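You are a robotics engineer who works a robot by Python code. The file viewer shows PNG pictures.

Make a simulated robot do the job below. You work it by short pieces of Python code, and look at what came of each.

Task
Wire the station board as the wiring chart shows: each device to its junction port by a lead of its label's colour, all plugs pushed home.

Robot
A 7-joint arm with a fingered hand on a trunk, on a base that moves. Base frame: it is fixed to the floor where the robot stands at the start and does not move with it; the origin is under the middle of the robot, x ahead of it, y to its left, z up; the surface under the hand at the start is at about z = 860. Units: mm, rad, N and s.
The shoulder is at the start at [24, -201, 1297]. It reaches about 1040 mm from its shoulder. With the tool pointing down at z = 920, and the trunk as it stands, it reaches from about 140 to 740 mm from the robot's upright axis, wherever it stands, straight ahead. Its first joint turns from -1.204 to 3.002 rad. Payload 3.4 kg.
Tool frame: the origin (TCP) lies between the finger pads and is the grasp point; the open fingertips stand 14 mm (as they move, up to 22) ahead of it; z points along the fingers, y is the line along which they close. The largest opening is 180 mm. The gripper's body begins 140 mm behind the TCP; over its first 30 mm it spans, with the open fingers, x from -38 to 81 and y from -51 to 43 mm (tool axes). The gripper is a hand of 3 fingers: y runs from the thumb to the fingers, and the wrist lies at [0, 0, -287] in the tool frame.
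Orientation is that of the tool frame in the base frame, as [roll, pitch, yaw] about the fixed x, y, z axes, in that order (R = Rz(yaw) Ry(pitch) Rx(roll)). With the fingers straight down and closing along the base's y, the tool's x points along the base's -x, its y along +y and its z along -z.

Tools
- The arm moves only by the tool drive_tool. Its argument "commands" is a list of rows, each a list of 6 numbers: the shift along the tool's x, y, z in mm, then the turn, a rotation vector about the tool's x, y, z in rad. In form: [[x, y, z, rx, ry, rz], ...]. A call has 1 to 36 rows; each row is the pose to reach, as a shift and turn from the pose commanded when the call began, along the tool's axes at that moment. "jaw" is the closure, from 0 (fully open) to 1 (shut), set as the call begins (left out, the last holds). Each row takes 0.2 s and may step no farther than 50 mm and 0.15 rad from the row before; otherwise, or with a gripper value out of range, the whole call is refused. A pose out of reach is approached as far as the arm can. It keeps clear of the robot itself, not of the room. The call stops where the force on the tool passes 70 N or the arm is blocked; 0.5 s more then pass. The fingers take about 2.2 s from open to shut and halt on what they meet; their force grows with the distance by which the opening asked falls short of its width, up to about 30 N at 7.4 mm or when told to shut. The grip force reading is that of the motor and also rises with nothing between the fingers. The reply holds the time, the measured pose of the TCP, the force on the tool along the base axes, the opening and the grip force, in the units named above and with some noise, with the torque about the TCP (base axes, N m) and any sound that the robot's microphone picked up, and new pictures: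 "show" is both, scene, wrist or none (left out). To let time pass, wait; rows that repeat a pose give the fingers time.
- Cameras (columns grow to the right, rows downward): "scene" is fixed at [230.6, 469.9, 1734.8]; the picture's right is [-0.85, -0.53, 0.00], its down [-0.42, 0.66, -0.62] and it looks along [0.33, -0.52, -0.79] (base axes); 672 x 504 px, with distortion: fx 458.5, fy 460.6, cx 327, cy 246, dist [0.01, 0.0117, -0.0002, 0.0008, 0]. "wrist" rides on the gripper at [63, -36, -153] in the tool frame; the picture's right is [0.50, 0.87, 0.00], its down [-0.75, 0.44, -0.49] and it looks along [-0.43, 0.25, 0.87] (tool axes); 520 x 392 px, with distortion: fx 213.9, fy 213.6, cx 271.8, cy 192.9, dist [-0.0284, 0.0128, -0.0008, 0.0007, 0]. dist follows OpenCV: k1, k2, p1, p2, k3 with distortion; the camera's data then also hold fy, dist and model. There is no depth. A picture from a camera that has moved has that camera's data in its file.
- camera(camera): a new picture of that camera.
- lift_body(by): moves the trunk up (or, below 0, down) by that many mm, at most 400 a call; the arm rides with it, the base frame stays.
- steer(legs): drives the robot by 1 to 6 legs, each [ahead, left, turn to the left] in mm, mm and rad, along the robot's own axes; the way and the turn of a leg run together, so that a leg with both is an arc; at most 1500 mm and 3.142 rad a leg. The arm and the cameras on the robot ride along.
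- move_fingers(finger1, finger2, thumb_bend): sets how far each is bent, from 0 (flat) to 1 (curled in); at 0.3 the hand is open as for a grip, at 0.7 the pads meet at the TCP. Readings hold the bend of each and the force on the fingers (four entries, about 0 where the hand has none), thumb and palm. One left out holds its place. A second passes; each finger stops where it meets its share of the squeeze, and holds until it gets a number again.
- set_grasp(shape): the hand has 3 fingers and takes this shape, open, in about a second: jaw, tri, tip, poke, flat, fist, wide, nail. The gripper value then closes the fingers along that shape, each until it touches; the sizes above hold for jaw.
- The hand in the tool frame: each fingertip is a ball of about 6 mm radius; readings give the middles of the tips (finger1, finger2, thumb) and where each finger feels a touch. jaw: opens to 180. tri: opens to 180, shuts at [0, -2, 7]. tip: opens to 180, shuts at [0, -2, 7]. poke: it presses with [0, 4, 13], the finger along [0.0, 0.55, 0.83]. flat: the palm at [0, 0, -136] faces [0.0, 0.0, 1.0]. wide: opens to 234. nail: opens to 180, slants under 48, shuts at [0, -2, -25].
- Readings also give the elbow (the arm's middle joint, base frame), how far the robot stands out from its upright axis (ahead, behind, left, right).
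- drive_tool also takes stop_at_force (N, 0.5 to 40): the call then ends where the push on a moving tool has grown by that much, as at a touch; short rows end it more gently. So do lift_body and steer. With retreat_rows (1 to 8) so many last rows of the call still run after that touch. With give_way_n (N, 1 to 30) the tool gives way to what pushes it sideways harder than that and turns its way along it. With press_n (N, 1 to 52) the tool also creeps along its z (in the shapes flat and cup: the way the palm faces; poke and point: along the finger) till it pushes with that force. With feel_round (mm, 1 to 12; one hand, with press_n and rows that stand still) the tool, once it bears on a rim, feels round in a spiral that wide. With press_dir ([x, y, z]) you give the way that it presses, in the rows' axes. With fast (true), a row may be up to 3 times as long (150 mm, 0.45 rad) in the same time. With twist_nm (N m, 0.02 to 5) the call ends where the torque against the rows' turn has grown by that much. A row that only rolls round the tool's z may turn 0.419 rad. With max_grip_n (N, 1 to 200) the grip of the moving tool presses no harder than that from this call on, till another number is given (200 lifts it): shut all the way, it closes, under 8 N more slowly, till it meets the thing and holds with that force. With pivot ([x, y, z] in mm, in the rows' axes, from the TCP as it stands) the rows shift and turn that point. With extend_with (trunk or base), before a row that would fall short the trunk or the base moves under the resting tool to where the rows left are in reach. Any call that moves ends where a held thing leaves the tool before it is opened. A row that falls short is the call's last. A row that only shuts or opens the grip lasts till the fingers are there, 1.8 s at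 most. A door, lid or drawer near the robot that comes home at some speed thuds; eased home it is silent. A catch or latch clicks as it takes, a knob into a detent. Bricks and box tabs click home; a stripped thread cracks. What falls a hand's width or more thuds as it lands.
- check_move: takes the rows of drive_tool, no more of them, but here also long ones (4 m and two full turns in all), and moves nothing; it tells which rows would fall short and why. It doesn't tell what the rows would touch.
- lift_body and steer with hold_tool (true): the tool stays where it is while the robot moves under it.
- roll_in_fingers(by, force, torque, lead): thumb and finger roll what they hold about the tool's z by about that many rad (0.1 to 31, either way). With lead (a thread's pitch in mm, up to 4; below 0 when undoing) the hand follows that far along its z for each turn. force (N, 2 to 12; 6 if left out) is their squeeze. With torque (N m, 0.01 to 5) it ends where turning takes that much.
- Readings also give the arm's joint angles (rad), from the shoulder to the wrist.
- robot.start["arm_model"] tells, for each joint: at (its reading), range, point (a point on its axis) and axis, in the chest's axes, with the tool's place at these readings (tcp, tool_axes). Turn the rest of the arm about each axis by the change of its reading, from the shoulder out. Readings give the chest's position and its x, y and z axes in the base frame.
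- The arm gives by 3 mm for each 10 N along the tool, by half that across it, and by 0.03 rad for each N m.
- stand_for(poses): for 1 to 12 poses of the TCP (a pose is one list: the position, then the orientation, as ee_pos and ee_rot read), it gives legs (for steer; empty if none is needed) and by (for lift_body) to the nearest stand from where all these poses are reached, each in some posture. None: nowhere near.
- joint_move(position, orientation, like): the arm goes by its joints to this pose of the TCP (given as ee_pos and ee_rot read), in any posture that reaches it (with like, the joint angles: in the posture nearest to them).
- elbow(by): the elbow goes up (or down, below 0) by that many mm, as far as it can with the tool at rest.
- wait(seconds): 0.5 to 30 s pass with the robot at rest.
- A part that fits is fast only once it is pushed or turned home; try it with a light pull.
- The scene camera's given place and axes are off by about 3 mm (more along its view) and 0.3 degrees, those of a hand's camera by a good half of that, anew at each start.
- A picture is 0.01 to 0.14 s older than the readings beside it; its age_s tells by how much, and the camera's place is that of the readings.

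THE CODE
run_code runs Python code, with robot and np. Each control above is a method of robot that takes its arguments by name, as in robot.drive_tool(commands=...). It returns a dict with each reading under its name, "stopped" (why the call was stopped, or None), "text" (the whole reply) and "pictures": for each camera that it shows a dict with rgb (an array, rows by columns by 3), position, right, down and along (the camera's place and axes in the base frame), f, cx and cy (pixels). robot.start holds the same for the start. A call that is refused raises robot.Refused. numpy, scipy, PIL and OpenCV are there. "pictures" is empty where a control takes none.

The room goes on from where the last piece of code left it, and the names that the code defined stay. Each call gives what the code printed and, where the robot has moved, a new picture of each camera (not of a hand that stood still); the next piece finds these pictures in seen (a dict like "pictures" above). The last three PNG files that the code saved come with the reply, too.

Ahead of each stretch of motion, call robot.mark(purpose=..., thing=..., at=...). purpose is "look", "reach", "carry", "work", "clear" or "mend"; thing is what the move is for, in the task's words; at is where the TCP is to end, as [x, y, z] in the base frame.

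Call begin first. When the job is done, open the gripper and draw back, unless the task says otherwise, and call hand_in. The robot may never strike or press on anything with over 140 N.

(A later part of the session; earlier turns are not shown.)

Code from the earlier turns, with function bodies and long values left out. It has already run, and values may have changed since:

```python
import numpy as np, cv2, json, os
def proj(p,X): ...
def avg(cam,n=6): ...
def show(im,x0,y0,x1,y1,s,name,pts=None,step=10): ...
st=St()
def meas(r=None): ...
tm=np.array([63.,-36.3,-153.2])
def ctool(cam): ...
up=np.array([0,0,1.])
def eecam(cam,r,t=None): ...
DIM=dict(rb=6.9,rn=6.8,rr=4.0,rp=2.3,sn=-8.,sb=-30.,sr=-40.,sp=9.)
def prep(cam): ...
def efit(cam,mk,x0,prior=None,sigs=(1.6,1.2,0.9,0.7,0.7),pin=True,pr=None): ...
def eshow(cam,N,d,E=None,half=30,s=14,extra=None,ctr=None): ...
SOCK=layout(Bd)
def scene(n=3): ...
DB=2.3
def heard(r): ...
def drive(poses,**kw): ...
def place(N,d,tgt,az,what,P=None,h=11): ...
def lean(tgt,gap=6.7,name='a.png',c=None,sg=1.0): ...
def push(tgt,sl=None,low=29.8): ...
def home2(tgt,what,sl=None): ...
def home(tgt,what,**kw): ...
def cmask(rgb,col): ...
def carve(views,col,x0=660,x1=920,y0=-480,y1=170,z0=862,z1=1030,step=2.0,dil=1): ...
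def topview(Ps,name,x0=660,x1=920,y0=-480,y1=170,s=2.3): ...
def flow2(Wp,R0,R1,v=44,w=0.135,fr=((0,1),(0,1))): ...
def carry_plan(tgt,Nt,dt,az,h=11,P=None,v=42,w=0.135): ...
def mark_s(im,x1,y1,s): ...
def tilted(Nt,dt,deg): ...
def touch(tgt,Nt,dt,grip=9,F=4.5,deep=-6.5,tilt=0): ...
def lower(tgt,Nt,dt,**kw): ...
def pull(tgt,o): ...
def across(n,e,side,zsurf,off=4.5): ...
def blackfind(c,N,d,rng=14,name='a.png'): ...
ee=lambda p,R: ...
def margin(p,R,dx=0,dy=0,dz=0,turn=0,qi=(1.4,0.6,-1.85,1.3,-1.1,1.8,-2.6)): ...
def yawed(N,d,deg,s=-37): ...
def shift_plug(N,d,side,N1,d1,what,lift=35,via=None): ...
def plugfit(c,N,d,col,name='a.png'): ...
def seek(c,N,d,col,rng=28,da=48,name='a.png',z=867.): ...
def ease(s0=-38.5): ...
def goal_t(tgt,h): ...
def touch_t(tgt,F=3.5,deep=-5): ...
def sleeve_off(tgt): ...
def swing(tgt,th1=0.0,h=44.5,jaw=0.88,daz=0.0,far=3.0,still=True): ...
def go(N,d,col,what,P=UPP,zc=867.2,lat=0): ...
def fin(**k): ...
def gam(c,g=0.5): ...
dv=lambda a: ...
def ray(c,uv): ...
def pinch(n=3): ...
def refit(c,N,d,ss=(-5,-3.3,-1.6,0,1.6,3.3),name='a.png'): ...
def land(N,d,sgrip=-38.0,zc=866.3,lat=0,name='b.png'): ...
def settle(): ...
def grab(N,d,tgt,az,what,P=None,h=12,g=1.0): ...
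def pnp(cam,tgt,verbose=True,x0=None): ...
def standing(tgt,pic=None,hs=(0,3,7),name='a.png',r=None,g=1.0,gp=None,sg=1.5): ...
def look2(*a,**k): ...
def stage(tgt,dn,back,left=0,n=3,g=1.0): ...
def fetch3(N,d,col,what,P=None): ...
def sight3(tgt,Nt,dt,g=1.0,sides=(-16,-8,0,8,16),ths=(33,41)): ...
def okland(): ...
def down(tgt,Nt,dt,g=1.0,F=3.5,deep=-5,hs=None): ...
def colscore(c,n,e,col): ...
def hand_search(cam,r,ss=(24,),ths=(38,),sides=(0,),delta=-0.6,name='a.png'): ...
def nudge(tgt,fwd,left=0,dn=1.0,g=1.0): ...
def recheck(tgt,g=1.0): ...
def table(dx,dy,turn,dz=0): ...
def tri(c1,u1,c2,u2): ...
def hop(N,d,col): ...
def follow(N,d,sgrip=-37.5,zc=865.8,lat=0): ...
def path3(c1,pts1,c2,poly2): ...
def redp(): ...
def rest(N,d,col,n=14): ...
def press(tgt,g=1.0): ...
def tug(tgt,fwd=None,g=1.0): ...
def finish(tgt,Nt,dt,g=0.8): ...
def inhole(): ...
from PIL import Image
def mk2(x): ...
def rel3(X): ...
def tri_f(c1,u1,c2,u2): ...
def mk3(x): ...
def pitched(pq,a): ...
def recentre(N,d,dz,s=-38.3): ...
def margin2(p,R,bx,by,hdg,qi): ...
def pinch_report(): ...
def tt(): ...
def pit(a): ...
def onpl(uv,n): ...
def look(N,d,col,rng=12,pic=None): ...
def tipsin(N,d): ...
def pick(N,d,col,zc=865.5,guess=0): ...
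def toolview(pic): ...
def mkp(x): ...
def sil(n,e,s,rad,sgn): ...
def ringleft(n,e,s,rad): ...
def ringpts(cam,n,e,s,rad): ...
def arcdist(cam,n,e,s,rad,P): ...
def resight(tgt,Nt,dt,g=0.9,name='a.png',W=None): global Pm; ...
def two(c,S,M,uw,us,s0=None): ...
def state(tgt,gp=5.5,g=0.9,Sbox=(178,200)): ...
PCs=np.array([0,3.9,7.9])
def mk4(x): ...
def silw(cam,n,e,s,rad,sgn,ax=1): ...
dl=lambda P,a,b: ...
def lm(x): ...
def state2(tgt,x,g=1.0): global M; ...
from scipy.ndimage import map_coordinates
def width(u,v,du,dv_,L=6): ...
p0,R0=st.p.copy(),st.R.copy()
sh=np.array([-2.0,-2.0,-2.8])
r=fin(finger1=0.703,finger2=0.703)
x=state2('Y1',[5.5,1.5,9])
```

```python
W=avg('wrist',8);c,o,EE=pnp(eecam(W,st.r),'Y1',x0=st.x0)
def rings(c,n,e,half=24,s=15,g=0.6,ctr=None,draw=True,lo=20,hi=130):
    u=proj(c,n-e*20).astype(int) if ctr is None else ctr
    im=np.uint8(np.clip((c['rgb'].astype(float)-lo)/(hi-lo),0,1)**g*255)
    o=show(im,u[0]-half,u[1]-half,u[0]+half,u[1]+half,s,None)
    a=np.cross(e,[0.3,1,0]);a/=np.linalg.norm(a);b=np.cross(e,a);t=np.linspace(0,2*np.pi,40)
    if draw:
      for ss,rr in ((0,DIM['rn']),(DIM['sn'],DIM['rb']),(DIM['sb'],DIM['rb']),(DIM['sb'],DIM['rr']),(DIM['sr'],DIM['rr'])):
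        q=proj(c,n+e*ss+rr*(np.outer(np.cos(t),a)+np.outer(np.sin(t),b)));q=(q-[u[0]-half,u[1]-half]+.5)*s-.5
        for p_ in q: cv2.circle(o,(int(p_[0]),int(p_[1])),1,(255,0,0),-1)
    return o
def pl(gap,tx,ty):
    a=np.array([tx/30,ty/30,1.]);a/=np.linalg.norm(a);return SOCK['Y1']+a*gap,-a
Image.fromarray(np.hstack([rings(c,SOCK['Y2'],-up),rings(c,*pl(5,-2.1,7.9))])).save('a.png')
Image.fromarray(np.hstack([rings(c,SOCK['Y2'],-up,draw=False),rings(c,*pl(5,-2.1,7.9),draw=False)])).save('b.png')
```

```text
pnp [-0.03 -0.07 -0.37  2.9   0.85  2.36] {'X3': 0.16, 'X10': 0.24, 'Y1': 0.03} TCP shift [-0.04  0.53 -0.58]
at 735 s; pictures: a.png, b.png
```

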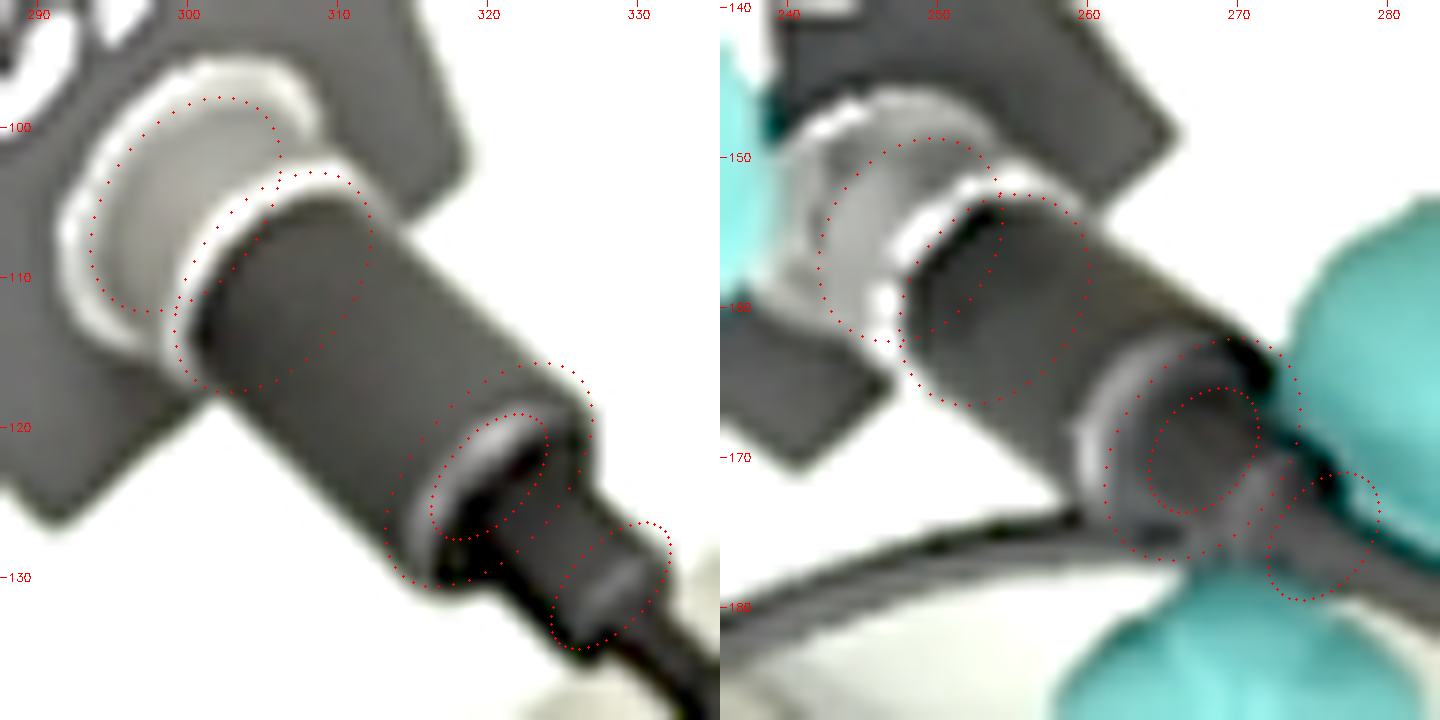

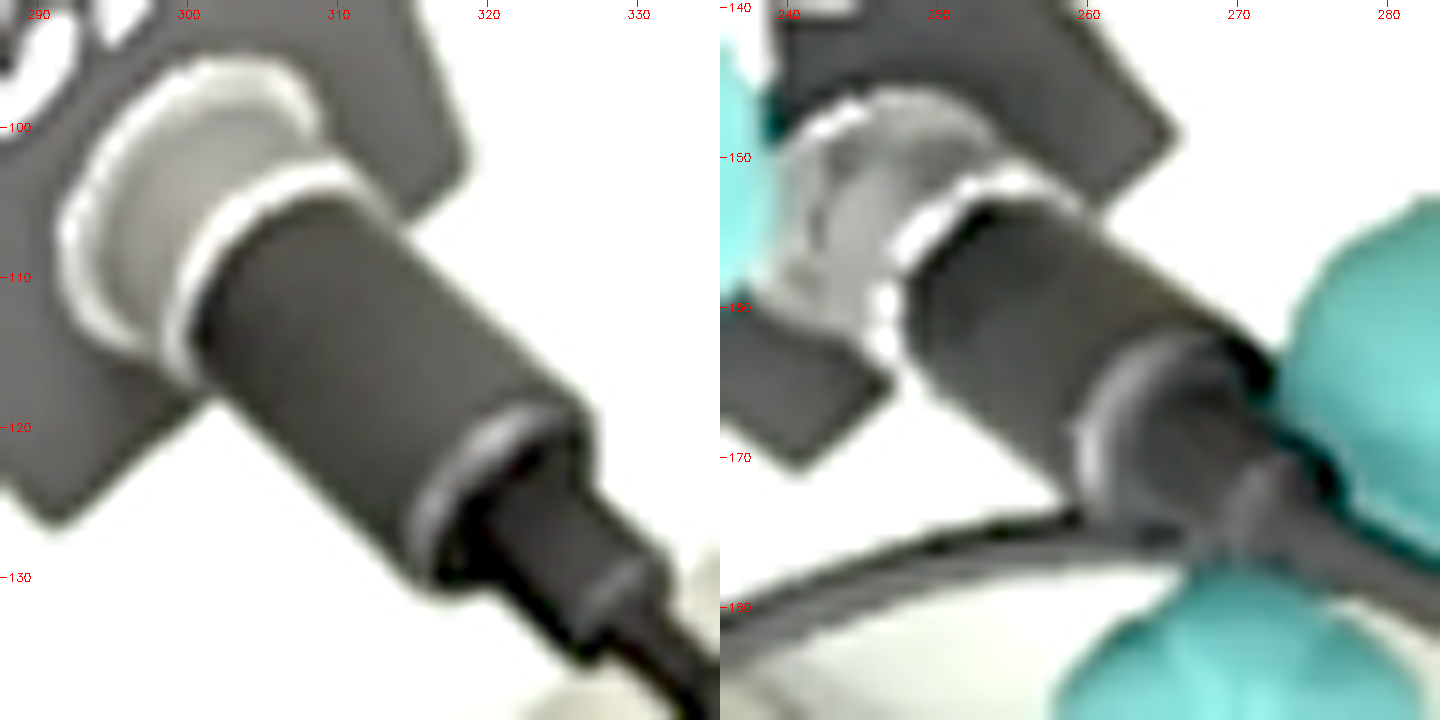

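```python
from scipy.optimize import least_squares
def rimprof(c,n,e,r,ss,span=0.7):
    G=c['rgb'].astype(float).mean(2);L=c['position']-(n-e*25);m=L-e*(L@e);m/=np.linalg.norm(m);b=np.cross(e,m)
    out=[]
    for s_ in ss:
        t=np.linspace(-span,span,13);q=proj(c,n+e*s_+r*(np.outer(np.cos(t),m)+np.outer(np.sin(t),b)))
        out.append(map_coordinates(G,[q[:,1],q[:,0]],order=3).mean())
    return np.array(out)
def rims(c,n,e):
    ss=np.arange(-6,-14,-0.1);p_=rimprof(c,n,e,6.8,ss);a=ss[np.argmin(np.gradient(p_))]
    ss=np.arange(-24,-36,-0.1);p_=rimprof(c,n,e,6.3,ss);b=ss[np.argmax(p_)]
    ss=np.arange(-36,-46,-0.1);p_=rimprof(c,n,e,3.4,ss);d=ss[np.argmax(p_)]
    return np.array([a,b,d])
cg=gam(c,1.0);pr=prep(cg);M=SOCK['Y2']
(n,e),x_,E,rms=efit(cg,mk4,[0,0,1,0,0],prior=lambda y:np.r_[y[:2]/1.5,(y[2]-1)/2,y[3]/0.2,y[4]/0.2],pin=False,pr=pr,sigs=(1.6,1.1,0.8));print(x_,rims(c,n,e))
M=SOCK['Y1']
for tx in (-2,-4,-6,-8,-10):
    (n,e),x_,E,rms=efit(cg,mk4,[0,0,5,tx,8.5],prior=lambda y:np.r_[y[:2]/0.5,(y[2]-5)/3,(y[3]-tx)/0.02,(y[4]-8)/3],pin=False,pr=pr,sigs=(1.6,1.1,0.8));print(x_.round(1),rims(c,n,e).round(1),(n-e*36.5-M).round(1))
```

```text
[ 0.19 -0.24  1.01  0.05 -0.15] [ -9.3 -31.8 -42.1]
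[-0.1  0.1  4.9 -2.   7.9] [ -8.9 -28.  -37.8] [-2.7 10.6 40. ]
[-0.   0.1  6.1 -4.   7.9] [ -9.2 -29.4 -39.4] [-5.5 10.9 40.9]
[ 0.1 -0.   6.7 -6.   8.1] [-10.3 -31.9 -42.1] [-8.1 11.1 40.9]
[ 0.1 -0.1  7.2 -8.   8.3] [-11.9 -35.1 -45.6] [-10.7  11.2  40.8]
[  0.3   0.    8.7 -10.    8.3] [-12.8 -35.9 -36. ] [-13.6  11.5  41.5]
at 735 s; pictures: none, as the robot has not moved
```

```python
def state3(tgt,x,txs=None,g=1.0,cal=(-9.3+0,-31.8,-42.1),off=1.0):
    """standing plug; lean along the line of sight from the shiny rims"""
    global M
    M=SOCK[tgt];r=st.r;print(r['time'],r['ee_pos'],'F',r['force'],'ff',r['finger forces'][:2],r['fingertips'],r['bend'],heard(r))
    W=avg('wrist',4);c,o,EE=pnp(eecam(W,st.r),tgt,x0=st.x0);st.cam=c;p,R=ctool(c);st.dp=p-meas()[0];cg=gam(c,g);pr=prep(cg);out=[]
    for tx in (txs or np.arange(-4,4.1,2)+x[1]):
        (n,e),x_,E,rms=efit(cg,mk4,[0,0,x[0],tx,x[2]],prior=lambda y:np.r_[y[:2]/0.4,(y[2]-x[0])/3,(y[3]-tx)/0.02,(y[4]-x[2])/3],pin=False,pr=pr,sigs=(1.6,1.1,0.8))
        k=rims(c,n,e);d=k-cal;out.append((x_,d));print('   ',x_.round(1),(d[1:]-d[0]).round(1),round(d[0],1))
    err=np.array([(d[1]-d[0]) for _,d in out]);X=np.array([np.r_[x_[2]-d[0],x_[3],x_[4]] for x_,d in out]);i=np.argsort(err)
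    b=np.array([np.interp(0,err[i],X[i,j]) for j in range(3)]);n,e=mk4([0,0,*b])
    T=np.array(r['fingertips'][:2]);P=T.mean(0);Lt=(P-tm)/np.linalg.norm(P-tm)
    st.slv=n-e*(36.5-off)-M;st.pin=p+R@(P+Lt*DB)-M;st.pinc=p+R@(PCs+Lt*DB)-M;st.ax=-e;st.gap=b[0]-off
    print('gap %.1f'%st.gap,'sleeve',st.slv.round(1),'pinch',st.pin.round(1),'closed',st.pinc.round(1),'hw %.1f'%(np.linalg.norm(T[0]-T[1])/2),'touch-tip',[((np.array(t)-T[k])@R.T).round(1).tolist() if t else None for k,t in enumerate(r['touch'][:2])] if r.get('touch') else None)
    Image.fromarray(np.hstack([rings(c,n,e),rings(c,n,e,draw=False)])).save('a.png');return b
robot.mark(purpose='mend',thing='regrip the black plug standing in Y1',at=[float(v) for v in st.p+[-5,2,1]])
fin(finger1=0.672,finger2=0.672)
x=state3('Y1',[7,-3,9]);print(x)
```

```text
736.1 [0.69, 0.67, 0.56] [0.8, 0.1] [[6.3, 5.2, 7.9], [-11.4, 5.7, 7.0]] [[2.3, 1.2, 6.3], None, None] z [954.1 956.4] Fz 0.05
736.1 [862.9, 43.1, 957.8] F [0.5, 0.2, 0.4] ff [0.8, 0.1] [[6.3, 5.2, 7.9], [-11.4, 5.7, 7.0], [-0.4, -36.3, 7.6]] [0.69, 0.67, 0.56] []
pnp [-0.16  1.02 -0.54  1.06  0.03  1.31] {'X10': 0.02} TCP shift [-0.12  1.3  -0.58]
    [ 0.  -0.5  6.5 -7.   9.2] [-2.9 -2.6] -1.2
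    [ 0.  -0.   8.1 -5.   8.6] [2.8 4.3] -2.7
    [ 0.  -0.   8.1 -3.   8.7] [3.9 2.2] -0.8
    [ 0.1 -0.1  6.8 -1.   8.9] [ 4.9 -3.3] -0.5
    [-0.   0.1  5.9  1.   8.4] [ 5.6 -3.8] 0.0
gap 8.3 sleeve [-8.4 12.5 42.2] pinch [ 3.3  9.7 42.6] closed [ 1.6 11.7 41.1] hw 8.9 touch-tip [[-2.8, -5.1, -0.8], None]
[ 9.3  -5.98  8.85]
at 737 s; pictures: scene, wrist, a.png
```

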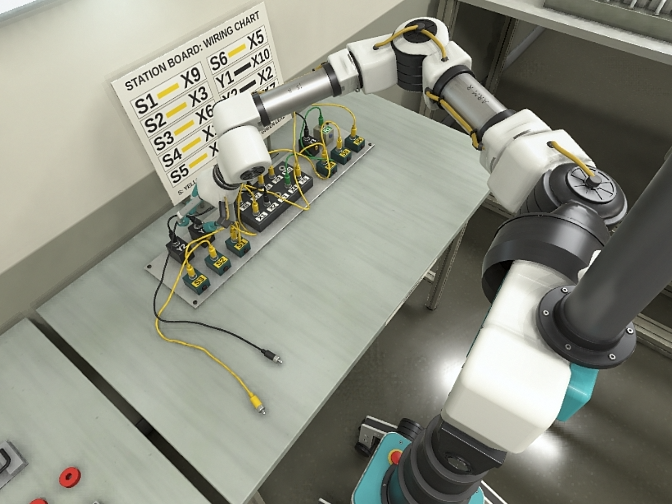

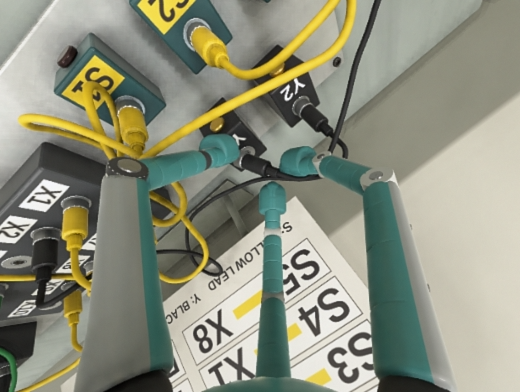

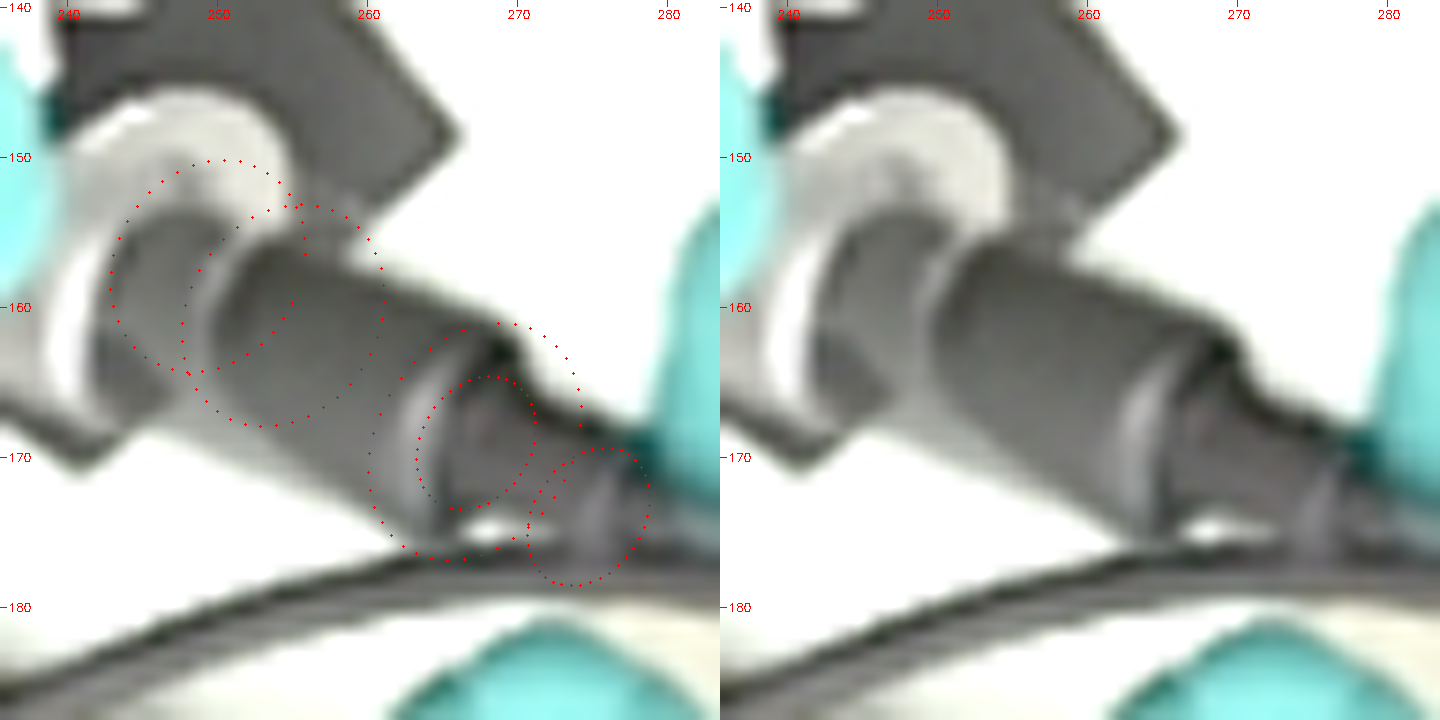

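```python
W=avg('wrist',2);S=scene(2);W2=avg('wrist',2)
Image.fromarray(np.vstack([show(np.uint8(gam(W,0.6)['rgb']),195,115,355,205,8,None),show(np.uint8(gam(W2,0.6)['rgb']),195,115,355,205,8,None)])).save('a.png')
Image.fromarray(show(np.uint8(gam(S,0.7)['rgb']),155,185,235,260,14,None)).save('b.png')
```

```text
at 737 s; pictures: a.png, b.png
```

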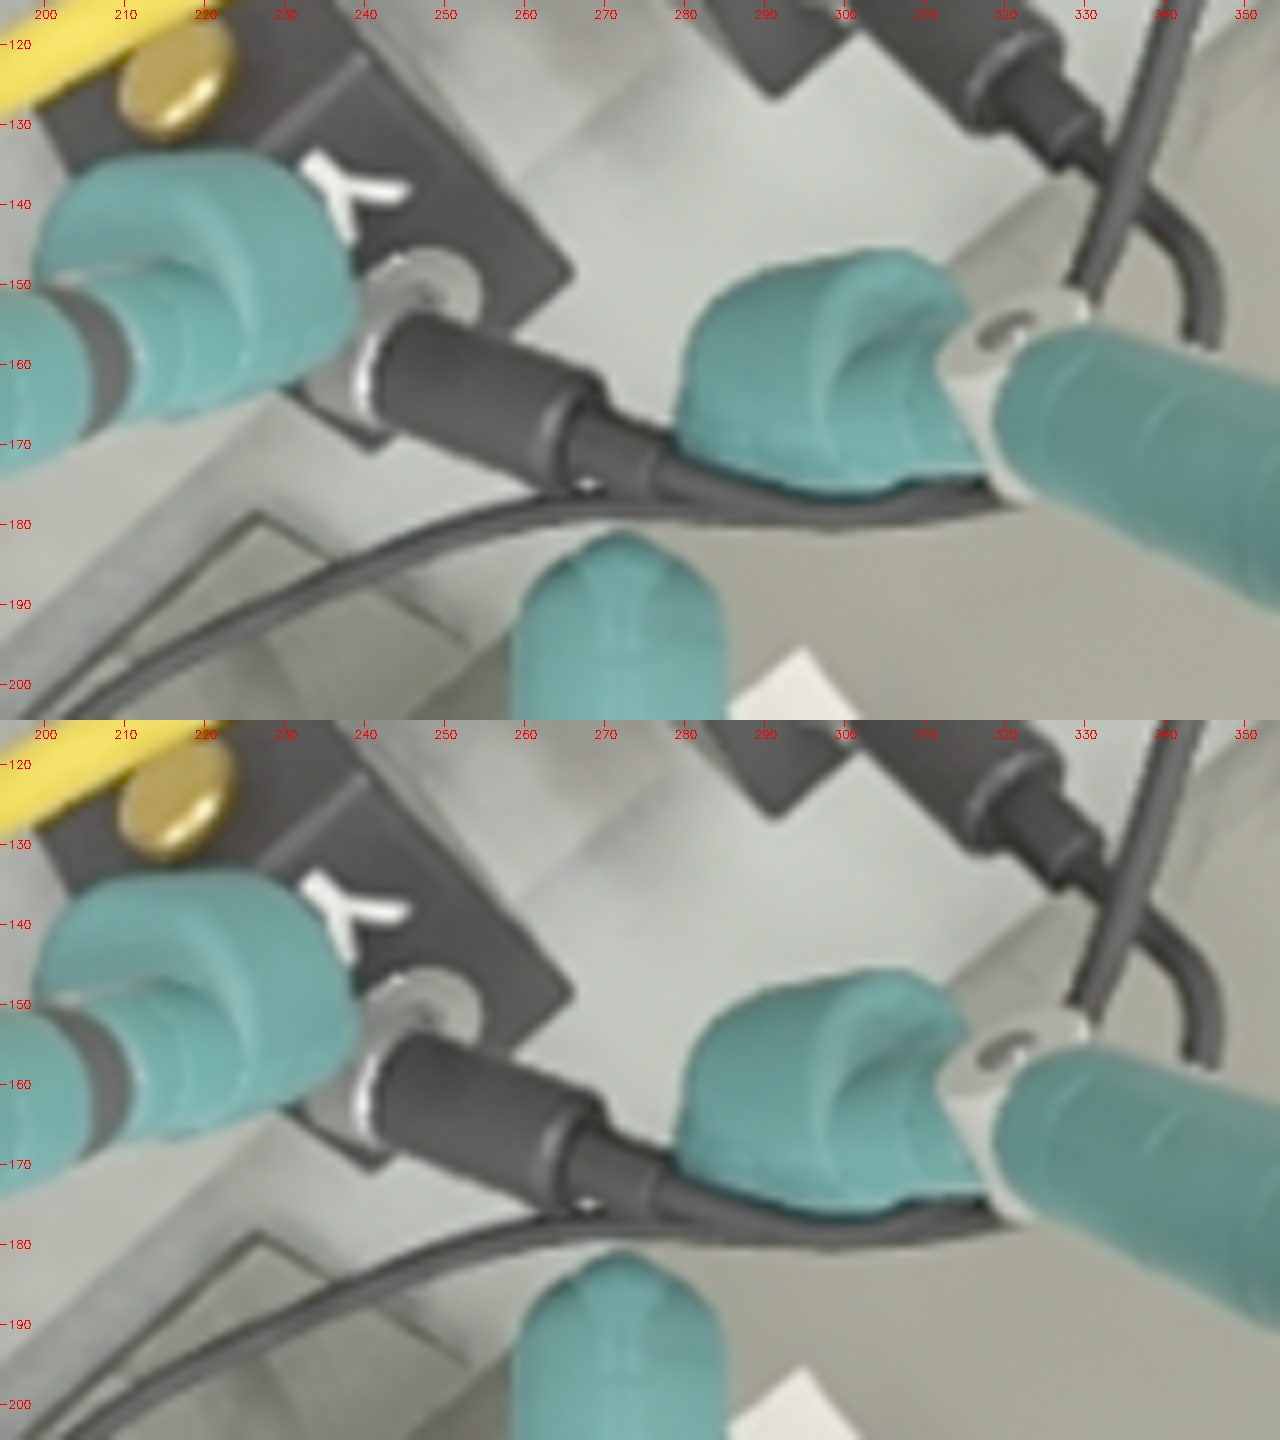

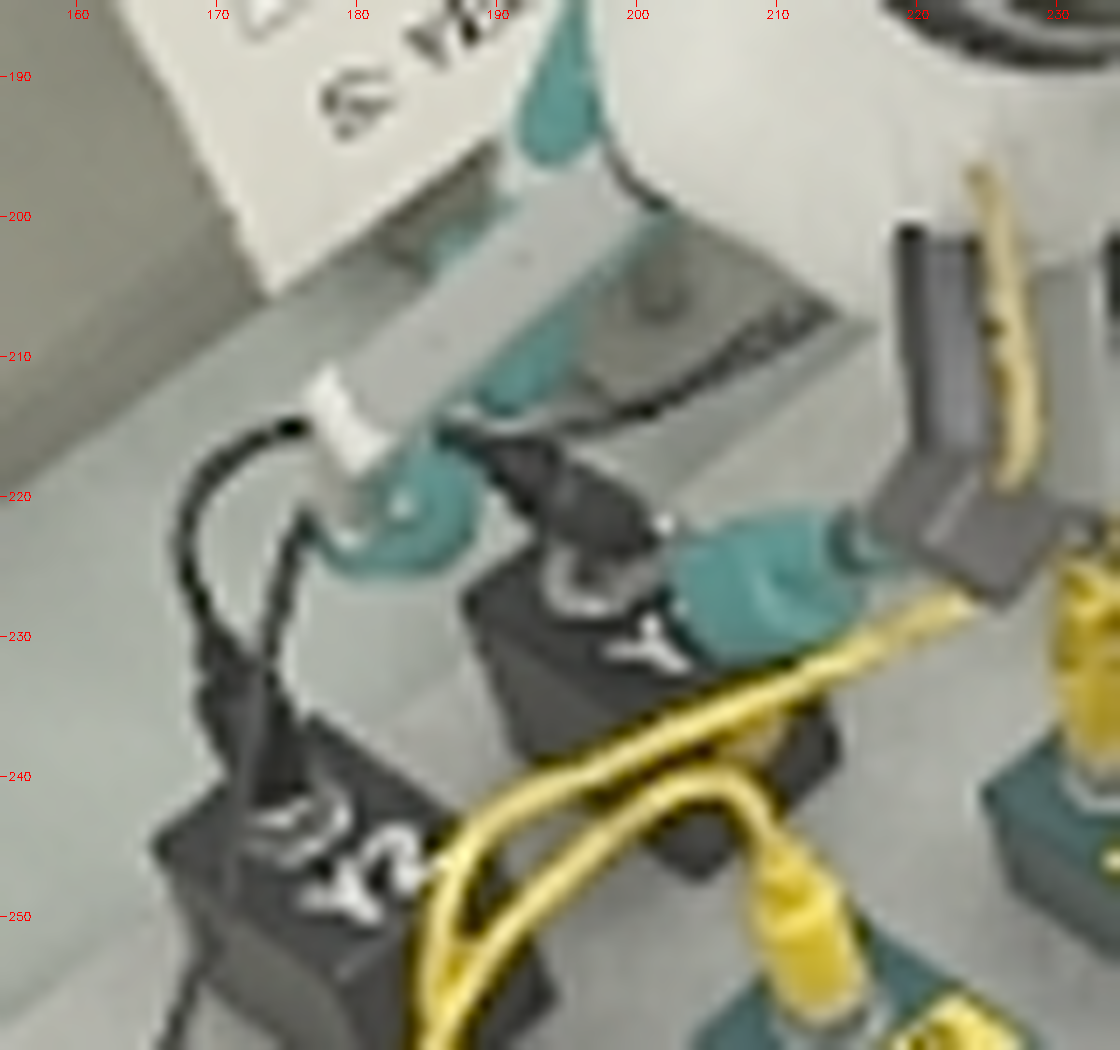

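```python
W=avg('wrist',8);S=scene(8);c,o,EE=pnp(eecam(W,st.r),'Y1',x0=st.x0);M=SOCK['Y1'];cg=gam(c,1.0);pr=prep(cg)
def mkfree(c,u1,u2,dep):
    def mk(x):
        a=c['position']+ray(c,(u1[0]+x[0],u1[1]+x[1]))[0]*(dep+x[4]/2);b=c['position']+ray(c,(u2[0]+x[2],u2[1]+x[3]))[0]*(dep-x[4]/2)
        return a,b
    return mk
def freefit(c,u1,u2,dep,th,pr):
    # body middle on the ray between u1 (nut side) and u2 (shoulder side); th: tilt of the sleeve toward the camera
    um=(np.array(u1)+u2)/2.
    def mk(x):
        L=ray(c,um+x[:2])[0];L=L/np.linalg.norm(L);m=c['position']+L*dep
        du=np.array(u1,float)-u2;ang=np.arctan2(du[1],du[0])+x[2]/20;L2=ray(c,um+x[:2]+[np.cos(ang),np.sin(ang)])[0];t=L2-L*(L2@L);t/=np.linalg.norm(t)
        e=t*np.cos(th)+L*np.sin(th);return m+e*19.8,e
    return efit(c,mk,[0,0,0],prior=lambda y:y/10,pin=False,pr=pr,sigs=(1.6,1.1,0.8))
ims=[]
for dep in (172,178,184,190,196):
  for th in (20,28,36):
    (n,e),x_,E,rms=freefit(cg,(244,161),(266,169),dep,np.radians(th),pr);d=rims(c,n,e)-(-9.3,-31.8,-42.1)
    print(dep,th,x_.round(1),'rms %.2f'%rms,d.round(1),'tip',(n+e*10-M).round(1),'sleeve',(n-e*36.5-M).round(1))
    if th==28: ims.append(eshow(gam(S,0.7),n,e,None,half=12,s=12,ctr=np.array([196,221])))
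Image.fromarray(np.hstack(ims)).save('b.png')
(n,e),x_,E,rms=freefit(cg,(244,161),(266,169),184,np.radians(28),pr)
Image.fromarray(np.hstack([rings(c,n,e,half=30,s=12),eshow(gam(c,0.7),n,e,E,half=30,s=12)])).save('a.png')
p,R=ctool(c);print('tips',(p+np.array([[12.6,6.4,8.6],[-12.1,8.4,7.6],[-0.4,-36.3,7.6]])@R.T-M).round(1))
```

```text
pnp [-0.17  1.   -0.51  0.93  0.01  1.25] {'X10': 0.02} TCP shift [-0.13  1.26 -0.54]
172 20 [1.  0.3 0.4] rms 0.56 [0.  3.7 4.5] tip [-26.8  -6.1   9. ] sleeve [-9.7 14.8 46.8]
172 28 [1.  0.4 0.6] rms 0.55 [-0.1  2.4  3.3] tip [-22.9  -6.    7.6] sleeve [-11.9  14.7  47.7]
172 36 [1.  0.3 0.7] rms 0.50 [0.  0.6 1.3] tip [-18.9  -5.8   6.6] sleeve [-14.2  14.6  48.1]
178 20 [ 0.7 -0.  -0.1] rms 0.39 [0.1 3.1 3.6] tip [-22.6  -7.9   5.1] sleeve [-5.5 13.8 42.5]
178 28 [ 0.8 -0.1  0.1] rms 0.39 [0.1 1.8 2.3] tip [-18.7  -7.6   3.6] sleeve [-7.7 13.9 43.4]
178 36 [ 0.6 -0.1  0.1] rms 0.31 [ 0.1 -0.2  0.2] tip [-14.8  -7.6   2.7] sleeve [-10.1  13.7  43.8]
184 20 [ 0.5 -0.3 -0.1] rms 0.35 [0.3 2.6 2.8] tip [-18.4  -9.1   1.1] sleeve [-1.3 12.6 38.5]
184 28 [ 0.5 -0.3  0. ] rms 0.28 [0.3 1.3 1.4] tip [-14.5  -9.   -0.4] sleeve [-3.4 12.7 39.3]
184 36 [ 0.2 -0.4 -0. ] rms 0.33 [ 0.2 -0.8 -0.8] tip [-10.6  -9.   -1.4] sleeve [-5.9 12.5 39.6]
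190 20 [ 0.1 -0.5 -0.2] rms 0.43 [0.4 2.  1.9] tip [-14.2 -10.6  -2.9] sleeve [ 2.9 11.4 34.3]
190 28 [ 0.  -0.5 -0.1] rms 0.37 [0.3 0.5 0.3] tip [-10.4 -10.6  -4.4] sleeve [ 0.7 11.3 35.1]
190 36 [-0.3 -0.6  0. ] rms 0.40 [ 0.1 -1.6 -2. ] tip [ -6.6 -10.3  -5.6] sleeve [-1.7 11.  35.4]
196 20 [-0.6 -0.6 -0.4] rms 0.46 [0.2 1.1 0.6] tip [-10.3 -12.4  -7. ] sleeve [ 7.   9.8 30. ]
196 28 [-0.5 -0.7 -0.2] rms 0.41 [ 0.1 -0.3 -0.8] tip [ -6.4 -12.2  -8.5] sleeve [ 4.8  9.9 30.9]
196 36 [-0.8 -0.8 -0.2] rms 0.44 [ 0.  -2.4 -3.2] tip [ -2.5 -12.1  -9.6] sleeve [ 2.4  9.7 31.2]
tips [[ -1.5  24.9  42.5]
 [  6.4   1.7  46.2]
 [-30.8   1.   18.8]]
at 737 s; pictures: b.png, a.png
```

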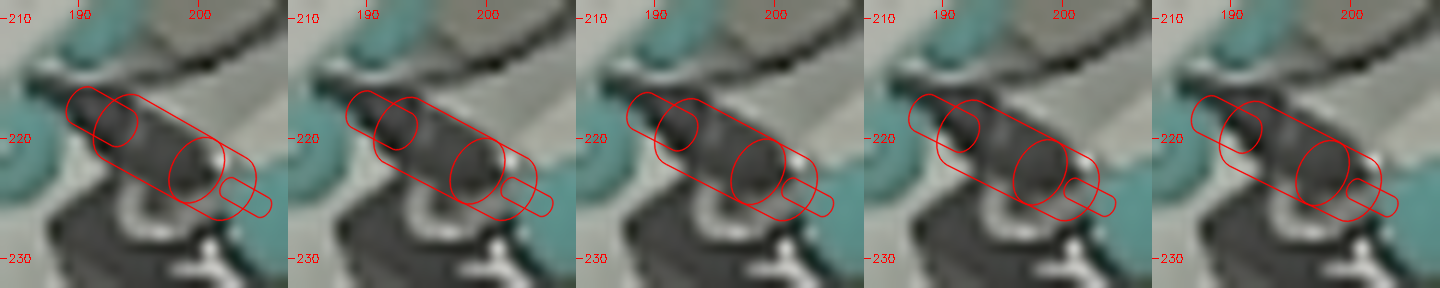

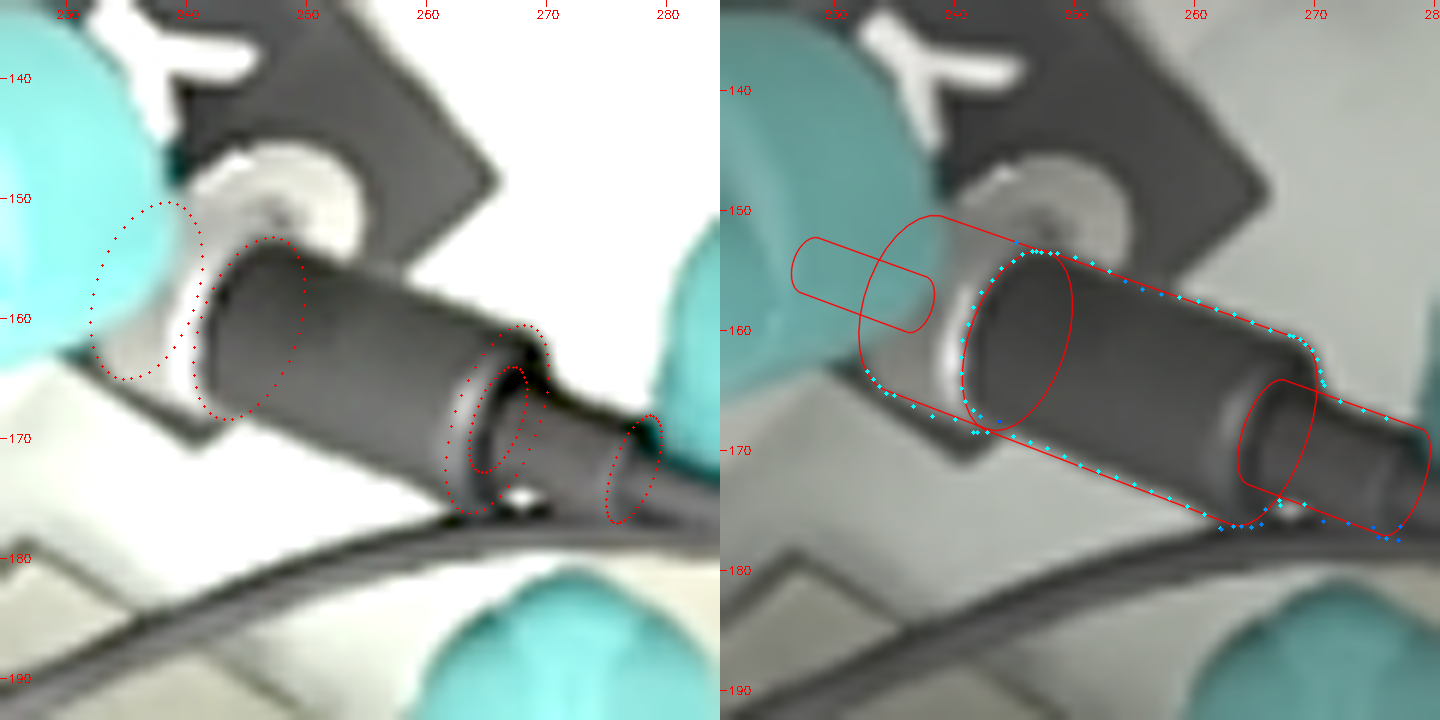

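```python
robot.mark(purpose='mend',thing='push the black plug between the fingers with the thumb',at=[float(v) for v in st.p])
W0=W
r=fin(thumb_bend=0.618);print(r['fingertips'][2],r['finger forces'])
W=avg('wrist',2)
Image.fromarray(np.vstack([show(np.uint8(gam(W0,0.6)['rgb']),195,115,355,205,8,None),show(np.uint8(gam(W,0.6)['rgb']),195,115,355,205,8,None)])).save('a.png')
```

```text
737.9 [0.67, 0.67, 0.61] [0.1, 0.0] [[11.8, 6.0, 7.4], [-11.4, 5.7, 7.0]] None z [954.3 956.1] Fz -0.15
[0.8, -27.8, 7.5] [0.1, 0.0, 0.1, 0.1, 0.1, 0.0]
at 738 s; pictures: scene, wrist, a.png
```

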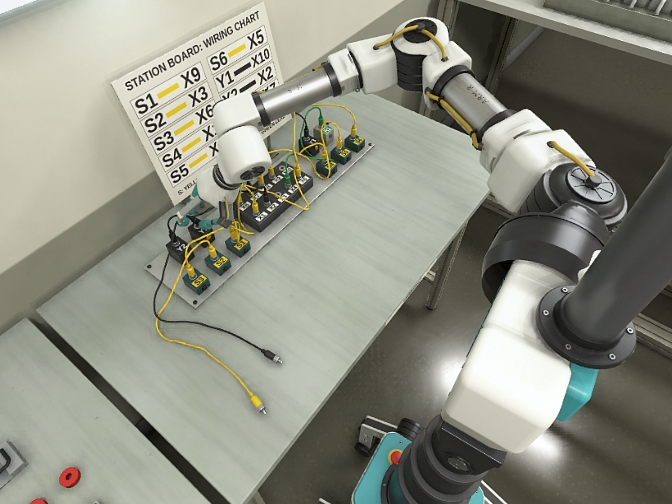

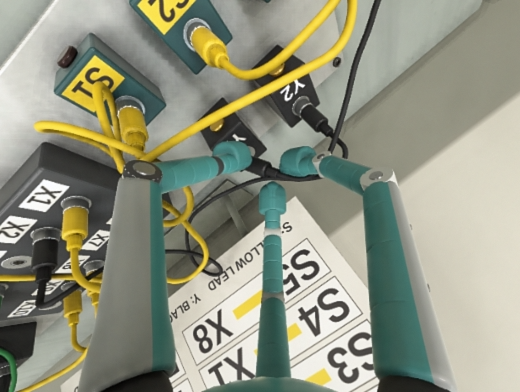

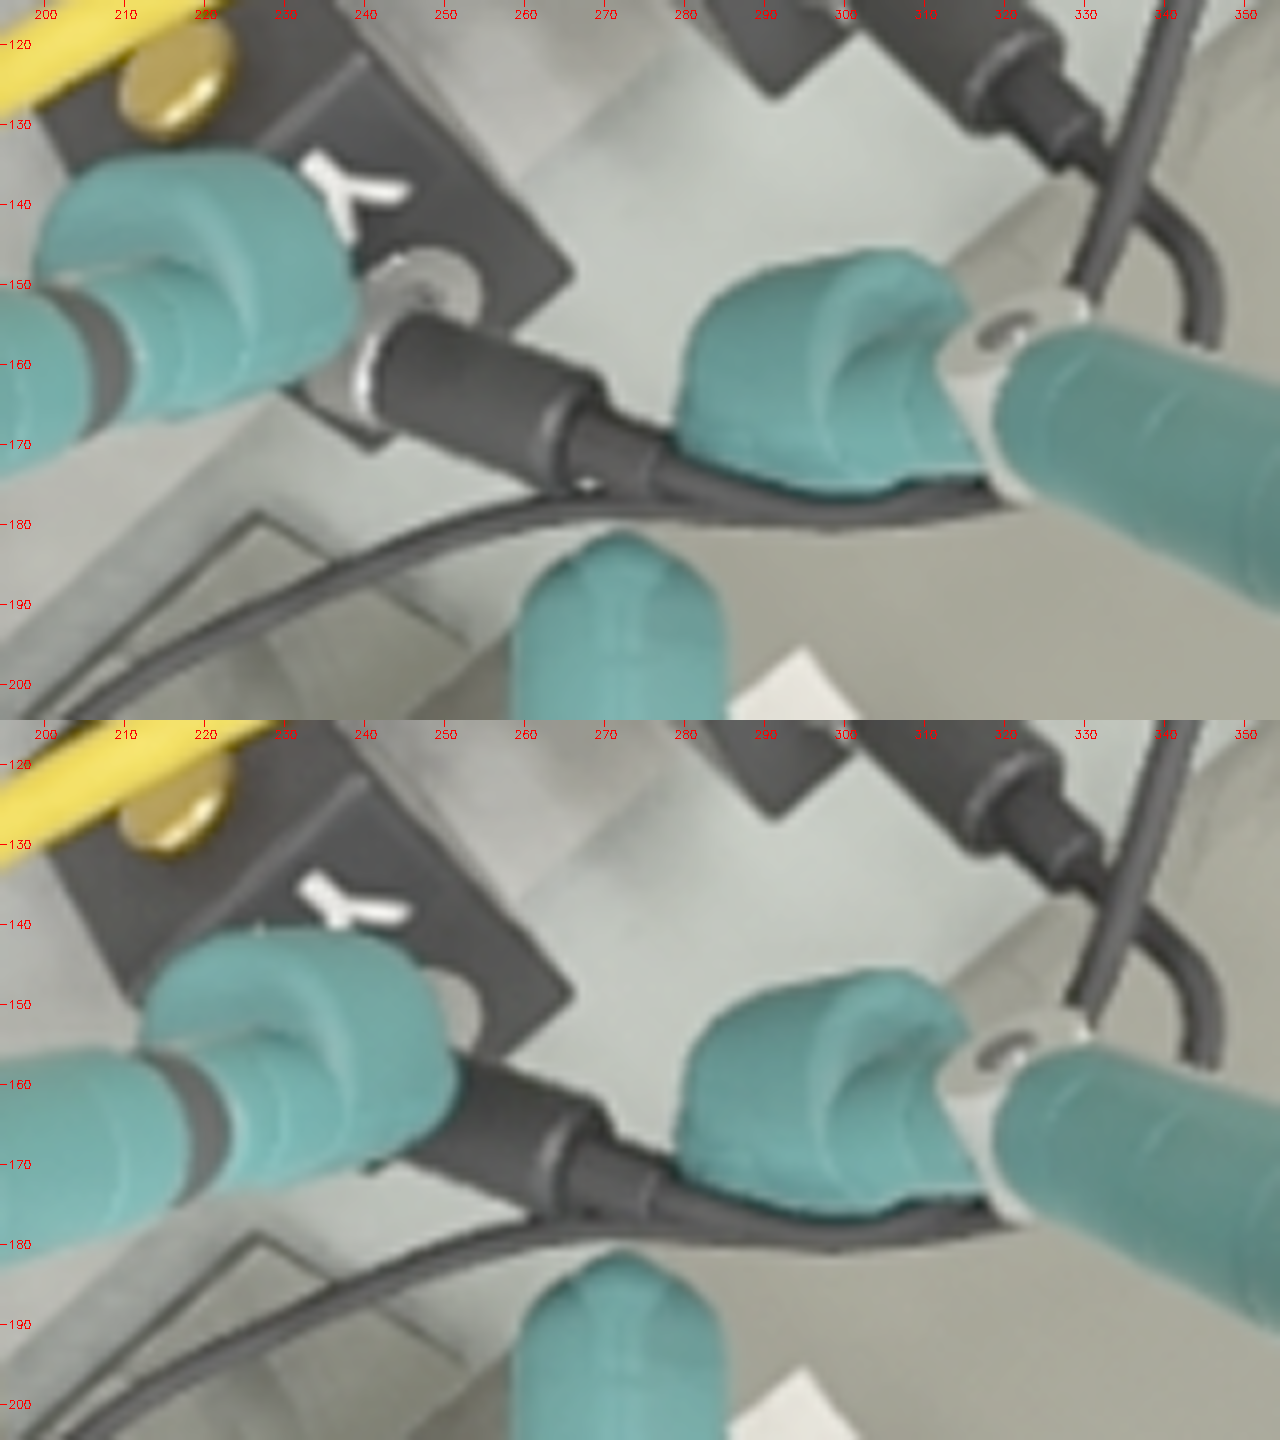

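```python
W0=W
r=fin(thumb_bend=0.646);print(r['fingertips'][2],r['finger forces'])
W=avg('wrist',2);S=scene(2)
Image.fromarray(np.vstack([show(np.uint8(gam(W0,0.6)['rgb']),195,115,355,205,8,None),show(np.uint8(gam(W,0.6)['rgb']),195,115,355,205,8,None)])).save('a.png')
Image.fromarray(show(np.uint8(gam(S,0.7)['rgb']),165,195,225,245,18,None)).save('b.png')
```

```text
739.1 [0.67, 0.67, 0.64] [0.3, 0.0] [[11.8, 6.0, 7.4], [-12.3, 7.0, 7.0]] None z [954.3 956.9] Fz -0.31
[0.8, -20.4, 6.3] [0.3, 0.0, 0.0, 0.1, 0.1, 0.0]
at 740 s; pictures: scene, wrist, a.png, b.png
```

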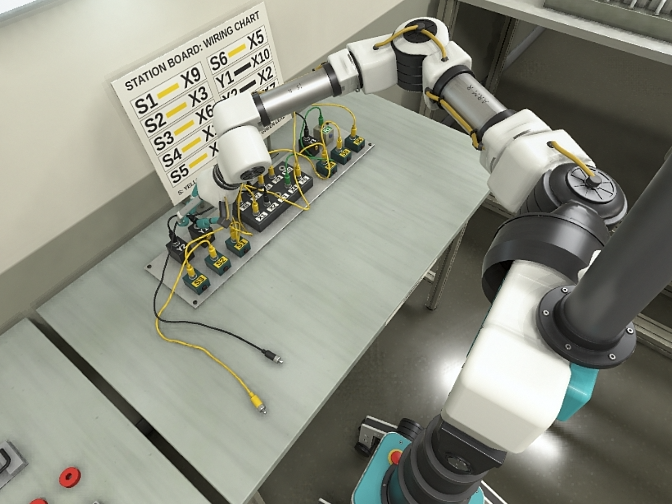

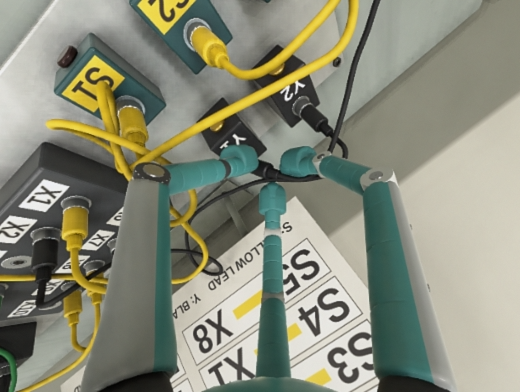

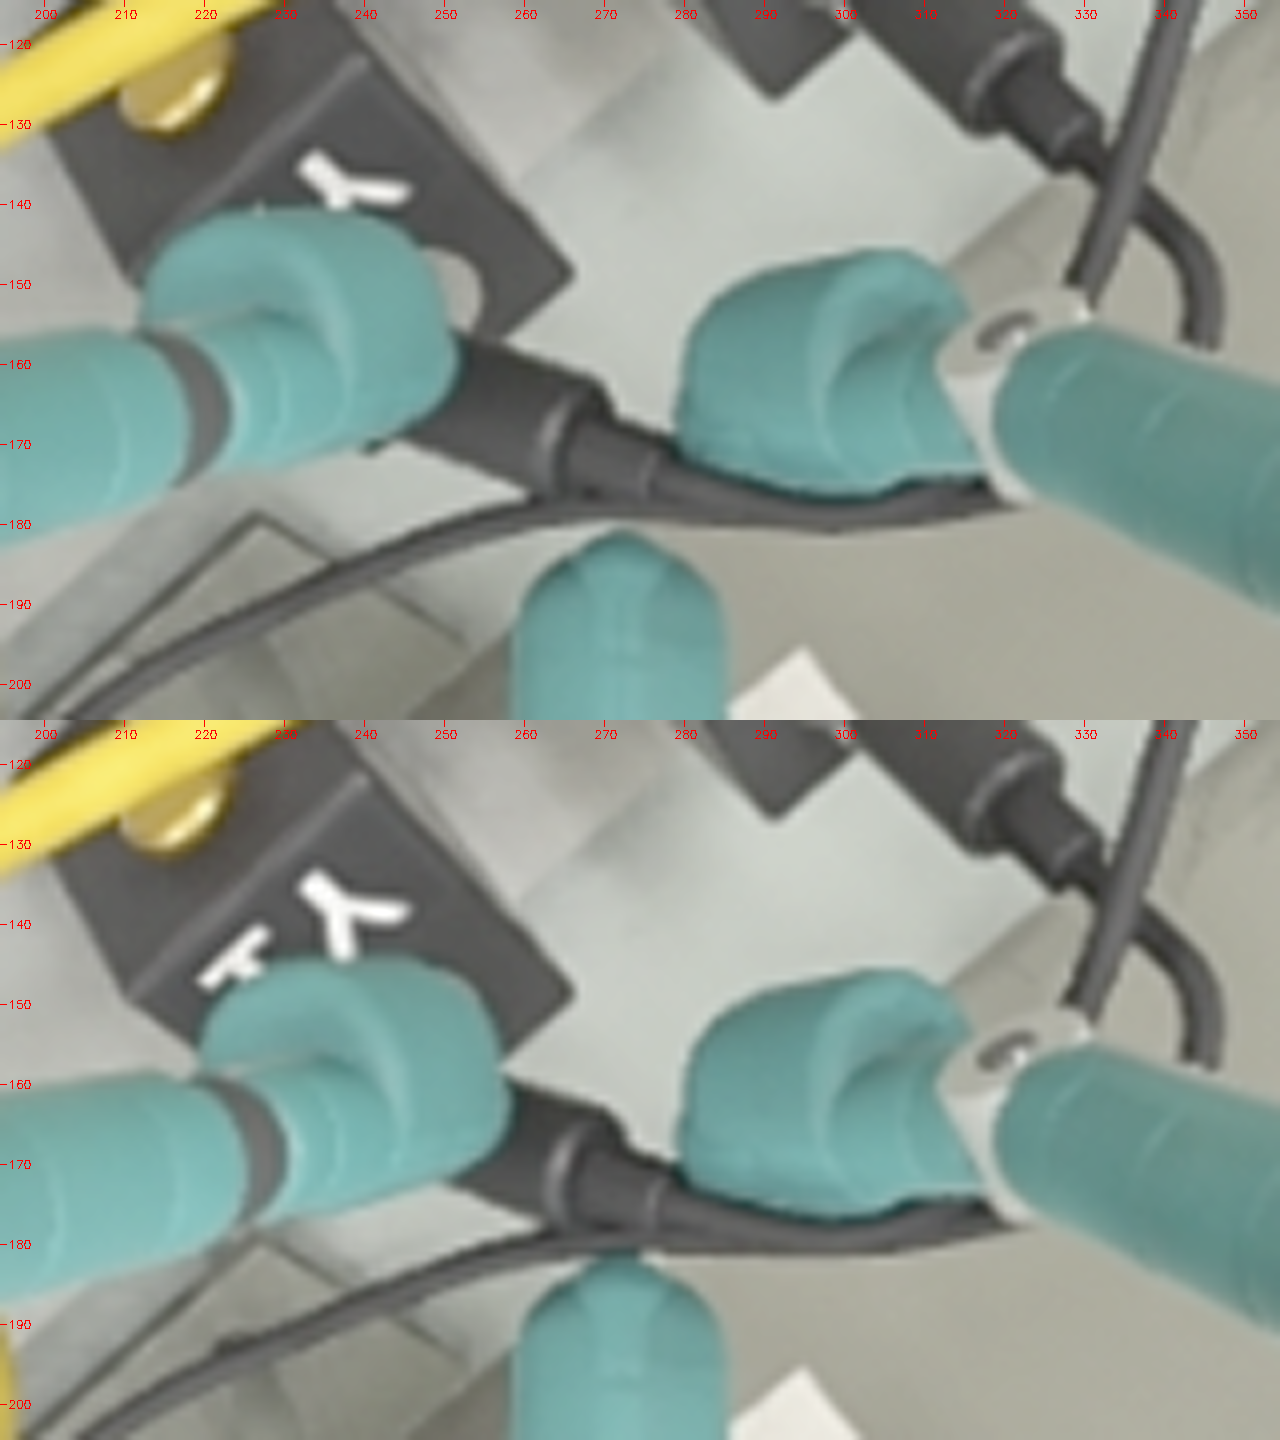

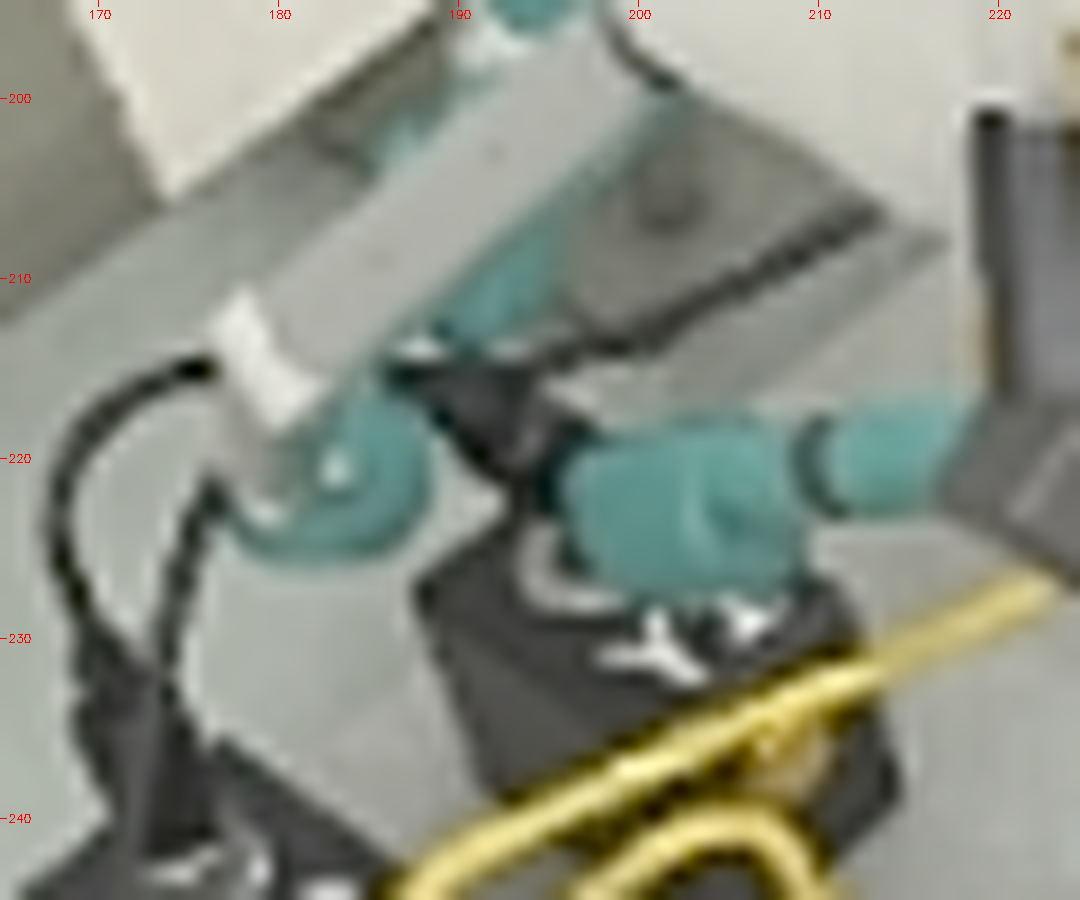

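```python
W0=W
r=fin(thumb_bend=0.656);print(r['fingertips'][2],r['finger forces'])
W0=avg('wrist',1)
r=fin(finger1=0.698,finger2=0.698);print(r['fingertips'][2],r['finger forces'])
W=avg('wrist',2)
Image.fromarray(np.vstack([show(np.uint8(gam(W0,0.6)['rgb']),195,115,355,205,8,None),show(np.uint8(gam(W,0.6)['rgb']),195,115,355,205,8,None)])).save('a.png')
```

```text
741.0 [0.68, 0.67, 0.65] [0.7, 0.1] [[9.0, 5.3, 7.6], [-12.3, 7.0, 7.0]] [[5.0, 4.4, 3.5], None, [-1.4, -15.5, 10.9]] z [954. 957.] Fz 0.18
[0.9, -18.9, 7.7] [0.7, 0.1, 0.0, 0.0, 0.5, 0.0]
   742.8 [0.68, 0.68, 0.65] [1.0, 0.6] [[8.5, 6.6, 6.9], [-8.9, 5.8, 8.0]] [[5.2, 2.6, 4.5], [-4.8, 1.9, 7.2], [-1.2, -10.9, 9.3]] z [955.1 955.1] Fz 0.24
[-0.2, -15.5, 6.3] [1.0, 0.6, 0.0, 0.0, 1.4, 0.1]
at 743 s; pictures: scene, wrist, a.png
```

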